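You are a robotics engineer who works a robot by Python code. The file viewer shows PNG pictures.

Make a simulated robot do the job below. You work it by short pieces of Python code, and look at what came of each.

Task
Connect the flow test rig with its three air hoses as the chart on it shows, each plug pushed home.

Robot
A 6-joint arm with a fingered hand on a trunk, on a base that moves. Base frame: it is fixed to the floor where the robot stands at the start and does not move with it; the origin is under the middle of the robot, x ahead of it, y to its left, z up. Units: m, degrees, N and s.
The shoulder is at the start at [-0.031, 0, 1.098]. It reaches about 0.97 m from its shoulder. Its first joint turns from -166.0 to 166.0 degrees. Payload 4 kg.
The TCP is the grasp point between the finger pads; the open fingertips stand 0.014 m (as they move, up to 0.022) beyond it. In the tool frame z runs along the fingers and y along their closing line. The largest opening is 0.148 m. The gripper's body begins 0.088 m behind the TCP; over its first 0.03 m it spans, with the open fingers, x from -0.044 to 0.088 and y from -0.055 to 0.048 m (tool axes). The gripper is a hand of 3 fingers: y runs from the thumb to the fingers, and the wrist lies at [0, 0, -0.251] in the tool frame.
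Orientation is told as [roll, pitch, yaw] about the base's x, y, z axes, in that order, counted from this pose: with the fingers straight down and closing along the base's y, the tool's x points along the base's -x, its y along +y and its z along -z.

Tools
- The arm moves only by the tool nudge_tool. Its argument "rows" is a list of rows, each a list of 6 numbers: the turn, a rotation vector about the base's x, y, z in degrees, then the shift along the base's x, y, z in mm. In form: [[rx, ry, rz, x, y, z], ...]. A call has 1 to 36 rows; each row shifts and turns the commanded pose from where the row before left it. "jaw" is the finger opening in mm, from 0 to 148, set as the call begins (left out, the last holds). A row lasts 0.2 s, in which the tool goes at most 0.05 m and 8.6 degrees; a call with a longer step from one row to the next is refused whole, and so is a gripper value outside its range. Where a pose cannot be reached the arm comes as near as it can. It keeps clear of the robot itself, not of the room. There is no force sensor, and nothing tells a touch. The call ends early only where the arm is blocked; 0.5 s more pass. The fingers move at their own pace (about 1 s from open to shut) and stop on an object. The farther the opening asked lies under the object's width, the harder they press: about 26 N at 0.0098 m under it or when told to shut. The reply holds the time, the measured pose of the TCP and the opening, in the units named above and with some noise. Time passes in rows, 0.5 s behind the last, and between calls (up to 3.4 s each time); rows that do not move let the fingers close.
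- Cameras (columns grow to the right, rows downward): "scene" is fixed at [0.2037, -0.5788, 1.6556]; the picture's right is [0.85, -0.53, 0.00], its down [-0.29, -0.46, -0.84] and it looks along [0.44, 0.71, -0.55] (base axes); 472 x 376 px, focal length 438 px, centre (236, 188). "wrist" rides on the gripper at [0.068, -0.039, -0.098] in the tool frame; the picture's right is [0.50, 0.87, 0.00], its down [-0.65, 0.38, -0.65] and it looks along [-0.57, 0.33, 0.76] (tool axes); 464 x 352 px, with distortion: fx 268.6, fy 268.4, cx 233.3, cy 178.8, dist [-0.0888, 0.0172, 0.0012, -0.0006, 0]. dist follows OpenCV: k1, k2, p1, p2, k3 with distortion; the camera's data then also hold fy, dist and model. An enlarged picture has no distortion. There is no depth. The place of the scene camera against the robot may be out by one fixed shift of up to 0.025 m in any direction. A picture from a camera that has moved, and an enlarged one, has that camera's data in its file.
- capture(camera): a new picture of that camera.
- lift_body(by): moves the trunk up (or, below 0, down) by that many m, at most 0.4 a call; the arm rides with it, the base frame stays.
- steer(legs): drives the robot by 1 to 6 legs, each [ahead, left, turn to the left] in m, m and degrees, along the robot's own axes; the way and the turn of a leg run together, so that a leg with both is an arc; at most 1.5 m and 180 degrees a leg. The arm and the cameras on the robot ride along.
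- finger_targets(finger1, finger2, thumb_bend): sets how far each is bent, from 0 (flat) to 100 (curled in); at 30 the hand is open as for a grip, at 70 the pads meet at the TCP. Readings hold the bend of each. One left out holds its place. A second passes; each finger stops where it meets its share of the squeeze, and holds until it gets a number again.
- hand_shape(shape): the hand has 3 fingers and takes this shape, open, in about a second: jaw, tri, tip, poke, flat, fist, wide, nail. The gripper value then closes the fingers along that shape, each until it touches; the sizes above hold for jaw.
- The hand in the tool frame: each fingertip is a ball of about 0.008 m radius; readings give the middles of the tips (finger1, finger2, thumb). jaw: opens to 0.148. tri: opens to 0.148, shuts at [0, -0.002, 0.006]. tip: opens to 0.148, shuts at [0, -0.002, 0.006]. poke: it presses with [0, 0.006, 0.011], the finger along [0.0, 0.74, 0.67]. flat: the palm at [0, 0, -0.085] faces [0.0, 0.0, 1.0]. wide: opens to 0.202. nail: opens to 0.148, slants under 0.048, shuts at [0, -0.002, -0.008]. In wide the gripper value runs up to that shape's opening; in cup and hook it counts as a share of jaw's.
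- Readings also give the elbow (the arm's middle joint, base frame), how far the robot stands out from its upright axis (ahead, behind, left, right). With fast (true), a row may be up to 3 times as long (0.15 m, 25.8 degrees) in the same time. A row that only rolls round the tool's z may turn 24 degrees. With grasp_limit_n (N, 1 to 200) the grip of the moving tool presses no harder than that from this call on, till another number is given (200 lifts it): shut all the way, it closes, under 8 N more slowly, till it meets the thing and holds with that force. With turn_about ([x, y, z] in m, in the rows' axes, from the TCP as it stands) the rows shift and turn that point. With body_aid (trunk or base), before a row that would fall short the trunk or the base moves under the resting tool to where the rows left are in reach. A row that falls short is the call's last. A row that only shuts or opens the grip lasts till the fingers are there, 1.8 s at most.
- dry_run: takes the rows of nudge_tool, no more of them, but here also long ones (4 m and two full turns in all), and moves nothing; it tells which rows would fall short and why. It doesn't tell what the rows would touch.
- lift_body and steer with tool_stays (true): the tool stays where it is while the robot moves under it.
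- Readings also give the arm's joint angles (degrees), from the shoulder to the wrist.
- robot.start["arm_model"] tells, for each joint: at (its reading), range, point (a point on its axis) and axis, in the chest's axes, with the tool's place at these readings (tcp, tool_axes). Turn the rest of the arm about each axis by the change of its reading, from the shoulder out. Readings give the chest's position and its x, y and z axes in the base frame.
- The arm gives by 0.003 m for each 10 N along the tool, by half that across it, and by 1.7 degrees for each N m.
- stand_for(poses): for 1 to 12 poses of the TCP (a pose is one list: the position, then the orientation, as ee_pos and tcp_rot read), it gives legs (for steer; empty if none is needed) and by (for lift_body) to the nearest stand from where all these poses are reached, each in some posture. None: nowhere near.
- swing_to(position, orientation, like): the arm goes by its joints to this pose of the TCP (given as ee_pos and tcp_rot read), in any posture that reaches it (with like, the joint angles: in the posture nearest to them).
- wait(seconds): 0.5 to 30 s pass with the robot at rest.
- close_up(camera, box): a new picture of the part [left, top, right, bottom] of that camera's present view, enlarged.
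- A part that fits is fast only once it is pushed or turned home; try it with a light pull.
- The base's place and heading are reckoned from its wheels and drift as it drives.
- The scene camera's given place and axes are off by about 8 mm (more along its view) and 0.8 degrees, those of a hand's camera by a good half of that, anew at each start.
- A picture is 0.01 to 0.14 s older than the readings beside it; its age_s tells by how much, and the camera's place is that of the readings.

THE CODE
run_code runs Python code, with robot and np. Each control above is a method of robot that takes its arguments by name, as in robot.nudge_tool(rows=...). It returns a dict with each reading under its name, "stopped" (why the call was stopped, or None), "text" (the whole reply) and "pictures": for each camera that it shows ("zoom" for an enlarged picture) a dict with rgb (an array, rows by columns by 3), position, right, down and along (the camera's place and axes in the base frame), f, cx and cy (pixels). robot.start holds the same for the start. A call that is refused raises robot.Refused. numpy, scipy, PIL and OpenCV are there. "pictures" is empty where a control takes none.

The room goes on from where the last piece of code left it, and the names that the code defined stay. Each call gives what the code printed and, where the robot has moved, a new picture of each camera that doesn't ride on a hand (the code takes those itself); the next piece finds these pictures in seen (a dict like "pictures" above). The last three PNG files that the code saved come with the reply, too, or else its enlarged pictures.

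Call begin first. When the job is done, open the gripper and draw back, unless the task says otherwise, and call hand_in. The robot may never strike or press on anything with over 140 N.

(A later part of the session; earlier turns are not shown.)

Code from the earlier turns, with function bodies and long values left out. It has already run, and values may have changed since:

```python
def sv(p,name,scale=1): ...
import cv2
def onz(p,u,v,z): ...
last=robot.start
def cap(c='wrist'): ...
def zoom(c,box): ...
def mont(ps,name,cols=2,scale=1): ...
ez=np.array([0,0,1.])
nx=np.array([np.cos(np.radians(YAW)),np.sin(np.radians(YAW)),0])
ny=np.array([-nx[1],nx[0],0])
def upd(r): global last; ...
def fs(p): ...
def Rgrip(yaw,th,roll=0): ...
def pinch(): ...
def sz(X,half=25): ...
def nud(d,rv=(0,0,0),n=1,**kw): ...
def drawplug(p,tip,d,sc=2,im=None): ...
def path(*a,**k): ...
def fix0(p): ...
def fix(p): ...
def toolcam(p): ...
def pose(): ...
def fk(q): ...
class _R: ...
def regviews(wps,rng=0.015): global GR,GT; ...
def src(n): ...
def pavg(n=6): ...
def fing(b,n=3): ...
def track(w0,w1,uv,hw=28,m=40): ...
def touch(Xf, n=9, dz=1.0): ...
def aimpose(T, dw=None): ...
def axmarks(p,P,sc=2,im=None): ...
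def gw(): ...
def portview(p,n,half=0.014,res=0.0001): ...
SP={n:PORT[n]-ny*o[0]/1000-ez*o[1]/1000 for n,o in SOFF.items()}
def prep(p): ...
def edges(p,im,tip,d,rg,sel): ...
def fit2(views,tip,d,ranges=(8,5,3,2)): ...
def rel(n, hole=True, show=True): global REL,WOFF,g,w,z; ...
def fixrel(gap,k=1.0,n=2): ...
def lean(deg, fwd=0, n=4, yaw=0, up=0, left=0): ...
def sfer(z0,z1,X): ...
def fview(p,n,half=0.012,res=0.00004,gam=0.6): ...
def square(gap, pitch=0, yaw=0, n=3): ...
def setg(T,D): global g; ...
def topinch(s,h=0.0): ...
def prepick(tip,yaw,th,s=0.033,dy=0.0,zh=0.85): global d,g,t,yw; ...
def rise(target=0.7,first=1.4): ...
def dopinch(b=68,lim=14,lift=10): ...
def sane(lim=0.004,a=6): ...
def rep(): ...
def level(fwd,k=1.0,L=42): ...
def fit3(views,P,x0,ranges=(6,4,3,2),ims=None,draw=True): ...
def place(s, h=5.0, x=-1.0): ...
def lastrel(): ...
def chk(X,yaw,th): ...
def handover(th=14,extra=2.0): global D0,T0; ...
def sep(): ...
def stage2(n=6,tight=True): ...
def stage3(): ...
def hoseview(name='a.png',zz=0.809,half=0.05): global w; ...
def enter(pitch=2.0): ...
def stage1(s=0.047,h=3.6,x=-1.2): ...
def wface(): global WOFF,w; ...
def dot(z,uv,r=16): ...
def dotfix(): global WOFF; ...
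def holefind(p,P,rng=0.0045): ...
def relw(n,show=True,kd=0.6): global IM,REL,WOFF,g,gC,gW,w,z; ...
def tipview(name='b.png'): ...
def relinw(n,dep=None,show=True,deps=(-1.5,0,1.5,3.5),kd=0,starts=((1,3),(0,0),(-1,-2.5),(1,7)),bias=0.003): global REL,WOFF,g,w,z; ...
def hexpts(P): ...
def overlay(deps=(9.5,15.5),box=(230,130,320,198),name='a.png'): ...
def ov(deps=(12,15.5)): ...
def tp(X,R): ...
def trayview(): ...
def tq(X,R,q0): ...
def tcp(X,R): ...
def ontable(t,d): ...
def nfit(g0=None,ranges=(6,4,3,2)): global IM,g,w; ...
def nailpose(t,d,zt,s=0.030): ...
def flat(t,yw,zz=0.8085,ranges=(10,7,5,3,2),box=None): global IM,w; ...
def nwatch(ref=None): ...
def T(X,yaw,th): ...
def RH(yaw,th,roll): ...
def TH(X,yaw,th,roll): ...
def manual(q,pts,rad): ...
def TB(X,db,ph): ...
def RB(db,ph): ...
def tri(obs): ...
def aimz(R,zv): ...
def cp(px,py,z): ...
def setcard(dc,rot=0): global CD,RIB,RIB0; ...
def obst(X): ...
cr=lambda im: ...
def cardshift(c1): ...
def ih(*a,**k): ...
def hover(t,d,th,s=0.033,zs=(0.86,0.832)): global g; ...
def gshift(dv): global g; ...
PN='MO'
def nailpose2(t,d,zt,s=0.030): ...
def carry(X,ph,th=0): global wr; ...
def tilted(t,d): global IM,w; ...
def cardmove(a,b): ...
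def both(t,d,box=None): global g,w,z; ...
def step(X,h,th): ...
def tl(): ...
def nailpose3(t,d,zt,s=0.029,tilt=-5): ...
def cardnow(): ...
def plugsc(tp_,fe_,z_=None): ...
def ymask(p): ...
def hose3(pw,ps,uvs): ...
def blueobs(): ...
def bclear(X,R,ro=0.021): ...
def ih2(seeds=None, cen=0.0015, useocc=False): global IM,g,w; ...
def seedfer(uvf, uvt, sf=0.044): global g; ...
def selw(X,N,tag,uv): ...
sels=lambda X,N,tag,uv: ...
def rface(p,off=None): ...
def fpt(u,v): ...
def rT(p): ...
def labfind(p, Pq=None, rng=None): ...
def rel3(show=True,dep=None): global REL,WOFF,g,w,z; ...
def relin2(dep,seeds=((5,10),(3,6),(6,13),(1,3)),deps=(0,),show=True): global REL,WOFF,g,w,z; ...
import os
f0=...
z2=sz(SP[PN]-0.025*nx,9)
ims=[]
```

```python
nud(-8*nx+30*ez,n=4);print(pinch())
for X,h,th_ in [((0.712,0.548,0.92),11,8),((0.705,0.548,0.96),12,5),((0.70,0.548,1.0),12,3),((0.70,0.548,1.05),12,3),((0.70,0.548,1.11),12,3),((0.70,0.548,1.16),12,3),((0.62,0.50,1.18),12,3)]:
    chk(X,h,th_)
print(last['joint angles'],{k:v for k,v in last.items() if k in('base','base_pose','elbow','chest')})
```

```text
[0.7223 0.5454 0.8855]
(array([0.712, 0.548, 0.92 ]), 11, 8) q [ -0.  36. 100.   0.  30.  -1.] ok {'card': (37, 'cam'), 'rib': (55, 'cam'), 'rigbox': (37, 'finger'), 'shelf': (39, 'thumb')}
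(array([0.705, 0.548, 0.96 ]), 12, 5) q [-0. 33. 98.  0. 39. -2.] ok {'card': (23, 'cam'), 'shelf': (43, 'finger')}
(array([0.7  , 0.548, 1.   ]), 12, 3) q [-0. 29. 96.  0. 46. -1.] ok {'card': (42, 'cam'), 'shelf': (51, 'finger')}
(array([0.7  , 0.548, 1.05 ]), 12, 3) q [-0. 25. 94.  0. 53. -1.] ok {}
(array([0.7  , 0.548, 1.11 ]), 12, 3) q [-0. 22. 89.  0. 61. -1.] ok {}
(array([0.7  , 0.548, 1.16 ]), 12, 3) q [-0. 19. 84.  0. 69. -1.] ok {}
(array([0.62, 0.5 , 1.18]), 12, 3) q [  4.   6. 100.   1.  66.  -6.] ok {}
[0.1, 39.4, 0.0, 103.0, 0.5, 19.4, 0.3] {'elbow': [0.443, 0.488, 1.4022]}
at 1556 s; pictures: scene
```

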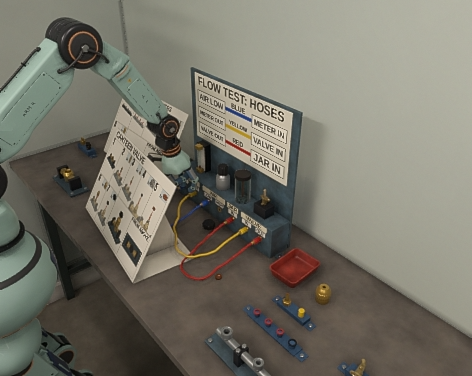

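```python
path([((0.714,0.548,0.92),Rgrip(11,8)),((0.712,0.548,0.96),Rgrip(12,5))],step=0.012)
f1=cap()
path([((0.706,0.548,1.0),Rgrip(12,3)),((0.70,0.548,1.11),Rgrip(12,3)),((0.70,0.548,1.16),Rgrip(12,3))],step=0.02)
sv(f1,'a.png',2);sv(sz([0.72,0.42,0.85],62),'b.png',2)
```

```text
rows 7 q end [-0. 33. 97.  0. 40. -2.]  {'card': (29, 'cam'), 'rigbox': (21, 'finger'), 'shelf': (35, 'thumb')}
pinch [0.7123 0.5496 0.9589] yaw 12.1 j [-0.4, 33.5, 0.0, 96.8, 0.0, 39.5, -1.4] t 1557.4
rows 12 q end [-0. 19. 84.  0. 69. -1.]  {'card': (33, 'cam'), 'shelf': (38, 'finger')}
pinch [0.6995 0.5481 1.1607] yaw 12.0 j [-0.2, 19.2, 0.0, 84.0, 0.6, 68.3, -1.7] t 1560.2
at 1560 s; pictures: scene, a.png, b.png
```

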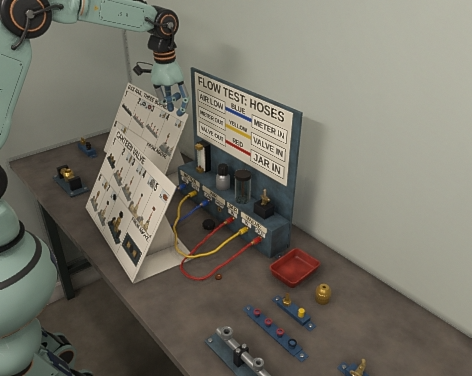

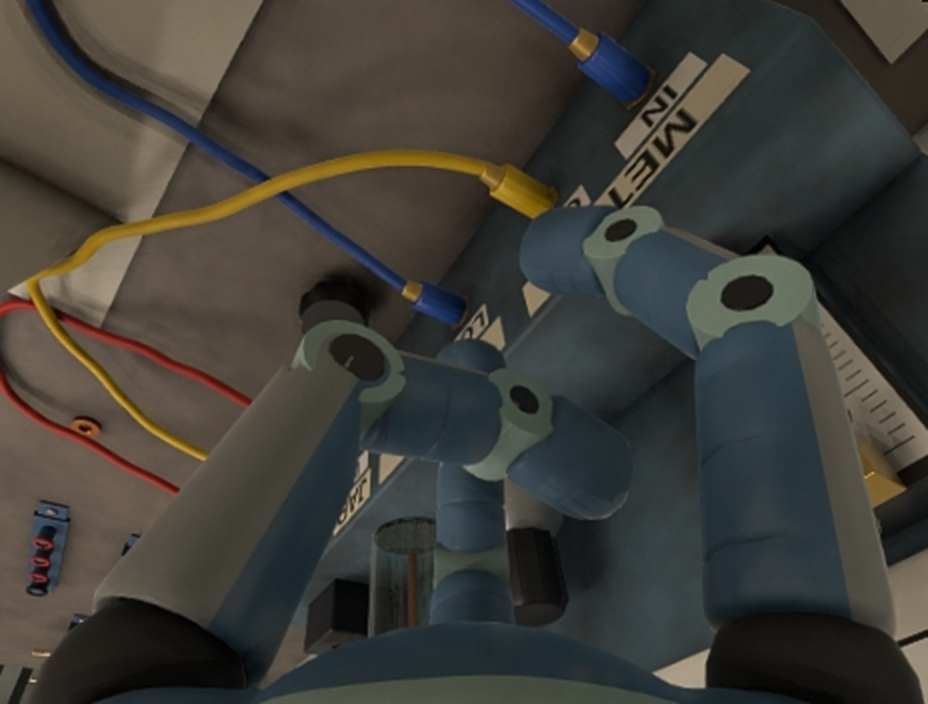

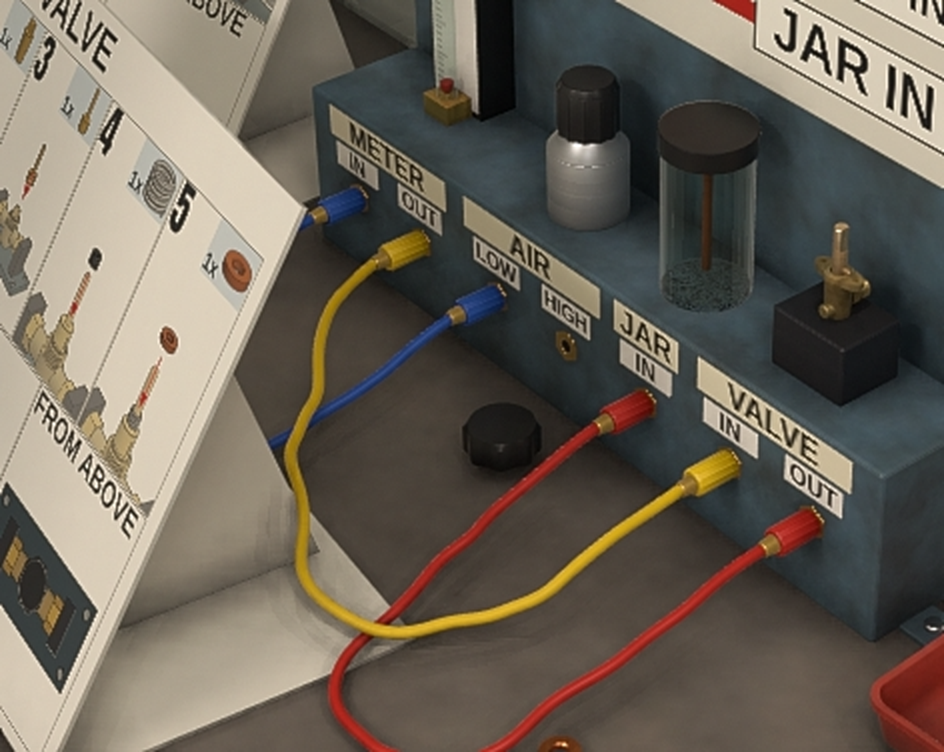

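```python
path([((0.62,0.50,1.22),Rgrip(12,3))],step=0.025)
r=upd(robot.hand_shape(shape='jaw'));r=upd(robot.nudge_tool(rows=[[0,0,0,0,0,0]]*3,jaw=148));print(r['bend'],r['stopped'],pinch())
robot.wait(seconds=5)
ims=[]
for n in ['AL','MI','MO','VI','VO','JI']:
    zz=sz(SP[n]-0.012*nx,10);zz=dict(zz);zz['rgb']=np.clip(np.asarray(zz['rgb'])*1.4,0,255).astype('uint8')
    ims.append(drawplug(zz,SP[n]+0.0155*nx,nx))
mont(ims,'a.png',cols=3,scale=0.55)
cardnow()
s1=cap('scene');mont([robot.start['pictures']['scene'],s1],'b.png',scale=1.7)
sv(zoom('scene',(180,60,310,200)),'c.png',1.5)
```

```text
rows 5 q end [ 4.  4. 95.  1. 72. -6.]  {}
pinch [0.6206 0.4995 1.2192] yaw 12.0 j [4.2, 4.7, 0.0, 95.0, 1.0, 72.1, -6.2] t 1561.7
[30.0, 30.0, 30.0] None [0.621  0.4997 1.219 ]
card moved [array([-12.5,  -6.6]), array([-10.9,  -4. ])]
at 1568 s; pictures: scene, a.png, b.png, c.png
```

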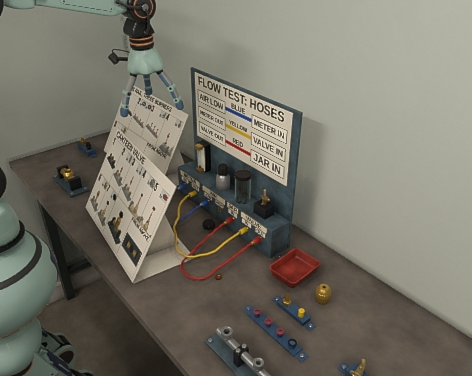

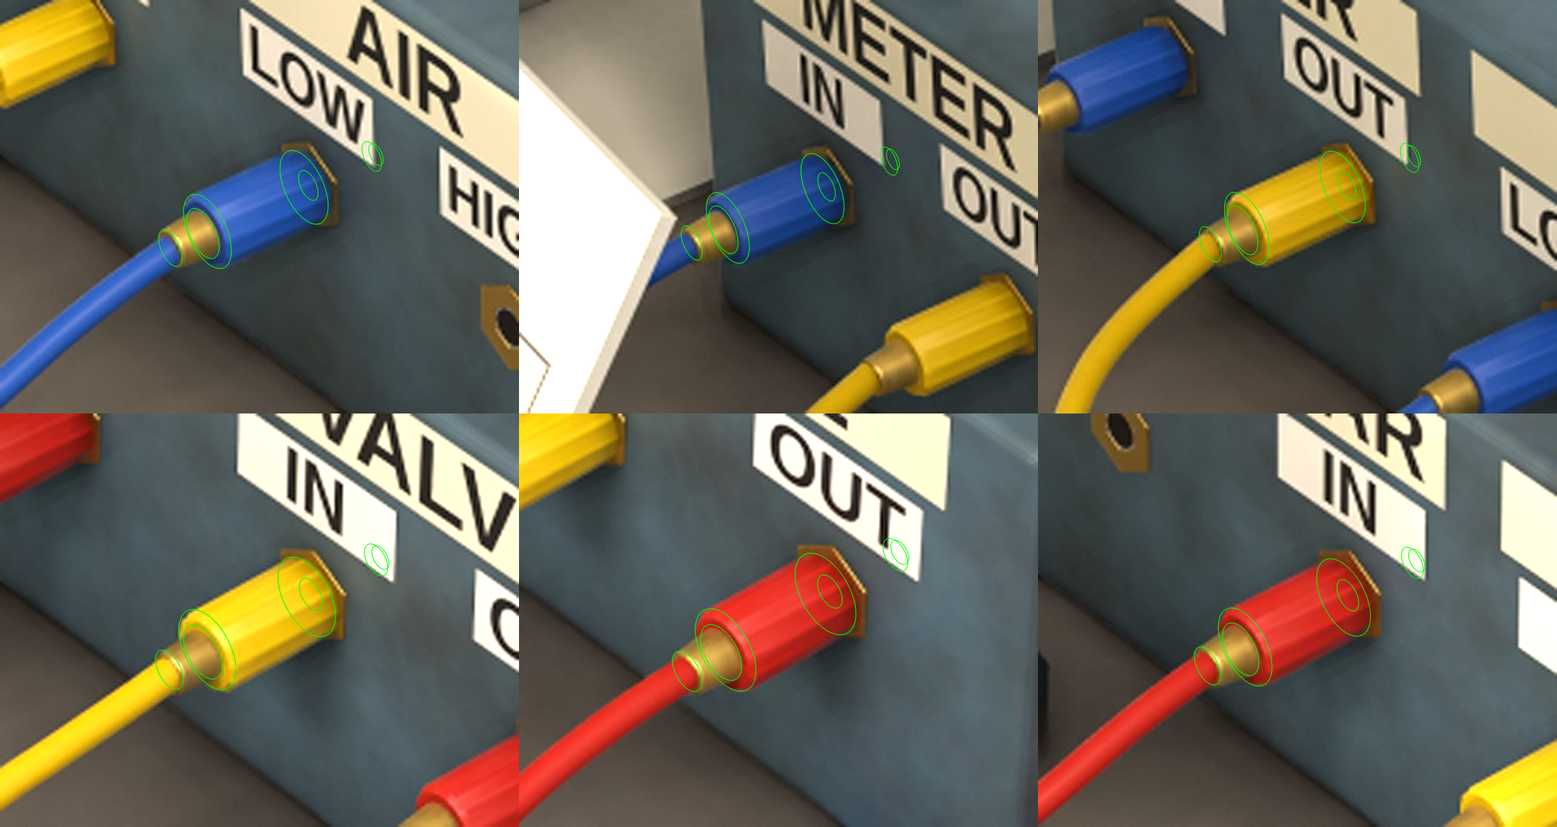

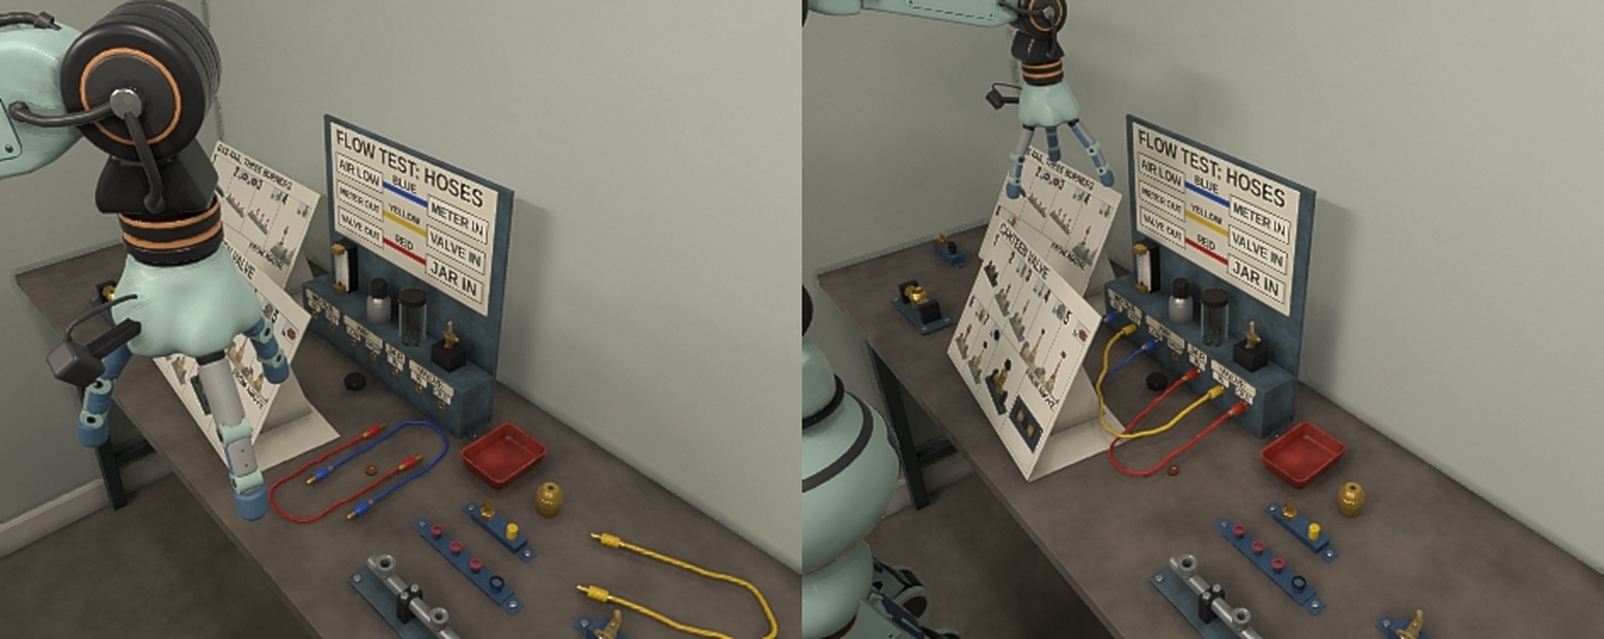

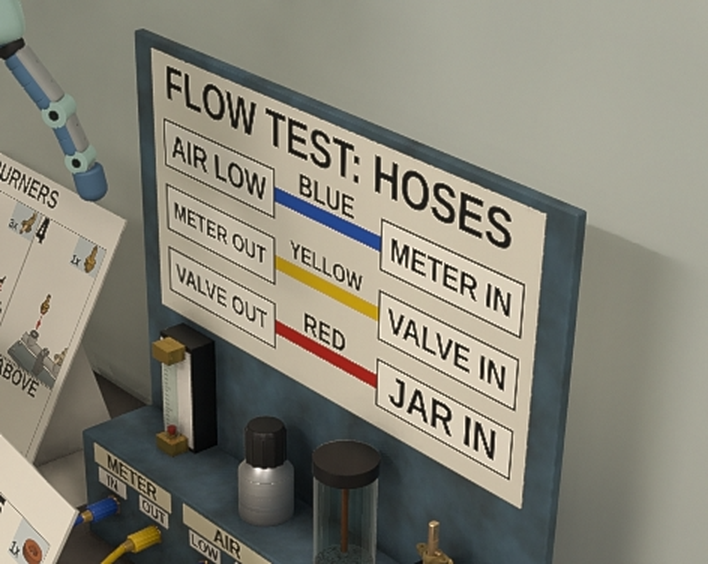

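```python
a0=robot.start['pictures']['scene'];A0=fs(a0);A1=fs(s1)
for nm,uv,zz_,hw in [('card top corner',(180,185),1.06,6),('tray',(296,267),0.82,22),('knob',(209,224),0.815,8),('washer',(218,277),0.803,4),('chuck',(323,293),0.82,10),('card2',(180,115),1.05,8)]:
    uv=np.array(uv,float);dl,sc=track(A0,A1,uv,hw=hw,m=12)
    print(nm,dl.round(1),'match %.2f'%sc,'mm',((onz(A0,*(uv+dl),zz_)-onz(A0,*uv,zz_))*1e3).round(1)[:2])
crop=lambda p:cv2.resize(np.asarray(p['rgb']).astype('uint8')[170:310,120:340],None,fx=3.5,fy=3.5,interpolation=cv2.INTER_CUBIC)
mont([crop(a0),crop(s1)],'a.png')
```

```text
card top corner [-6.8  0.5] match 0.91 mm [-16.1   6.7]
tray [-1.7 -0.3] match 0.87 mm [-3.3  3.4]
knob [-0.1 -0. ] match 0.93 mm [-0.2  0.3]
washer [-0.1 -0. ] match 0.92 mm [-0.1  0.2]
chuck [-0.  0.] match 0.98 mm [-0.1  0. ]
card2 [0.1 0.2] match 0.88 mm [-0.4 -1.6]
at 1568 s; pictures: a.png
```

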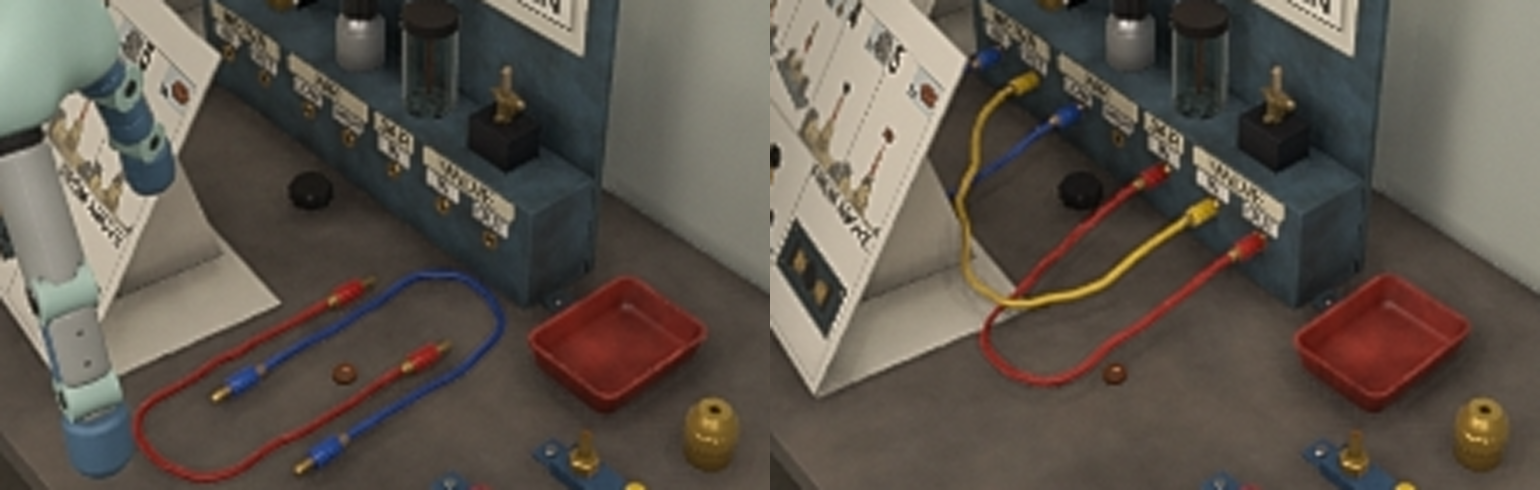

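Request:
hand_in()

```text
Handed in.
```

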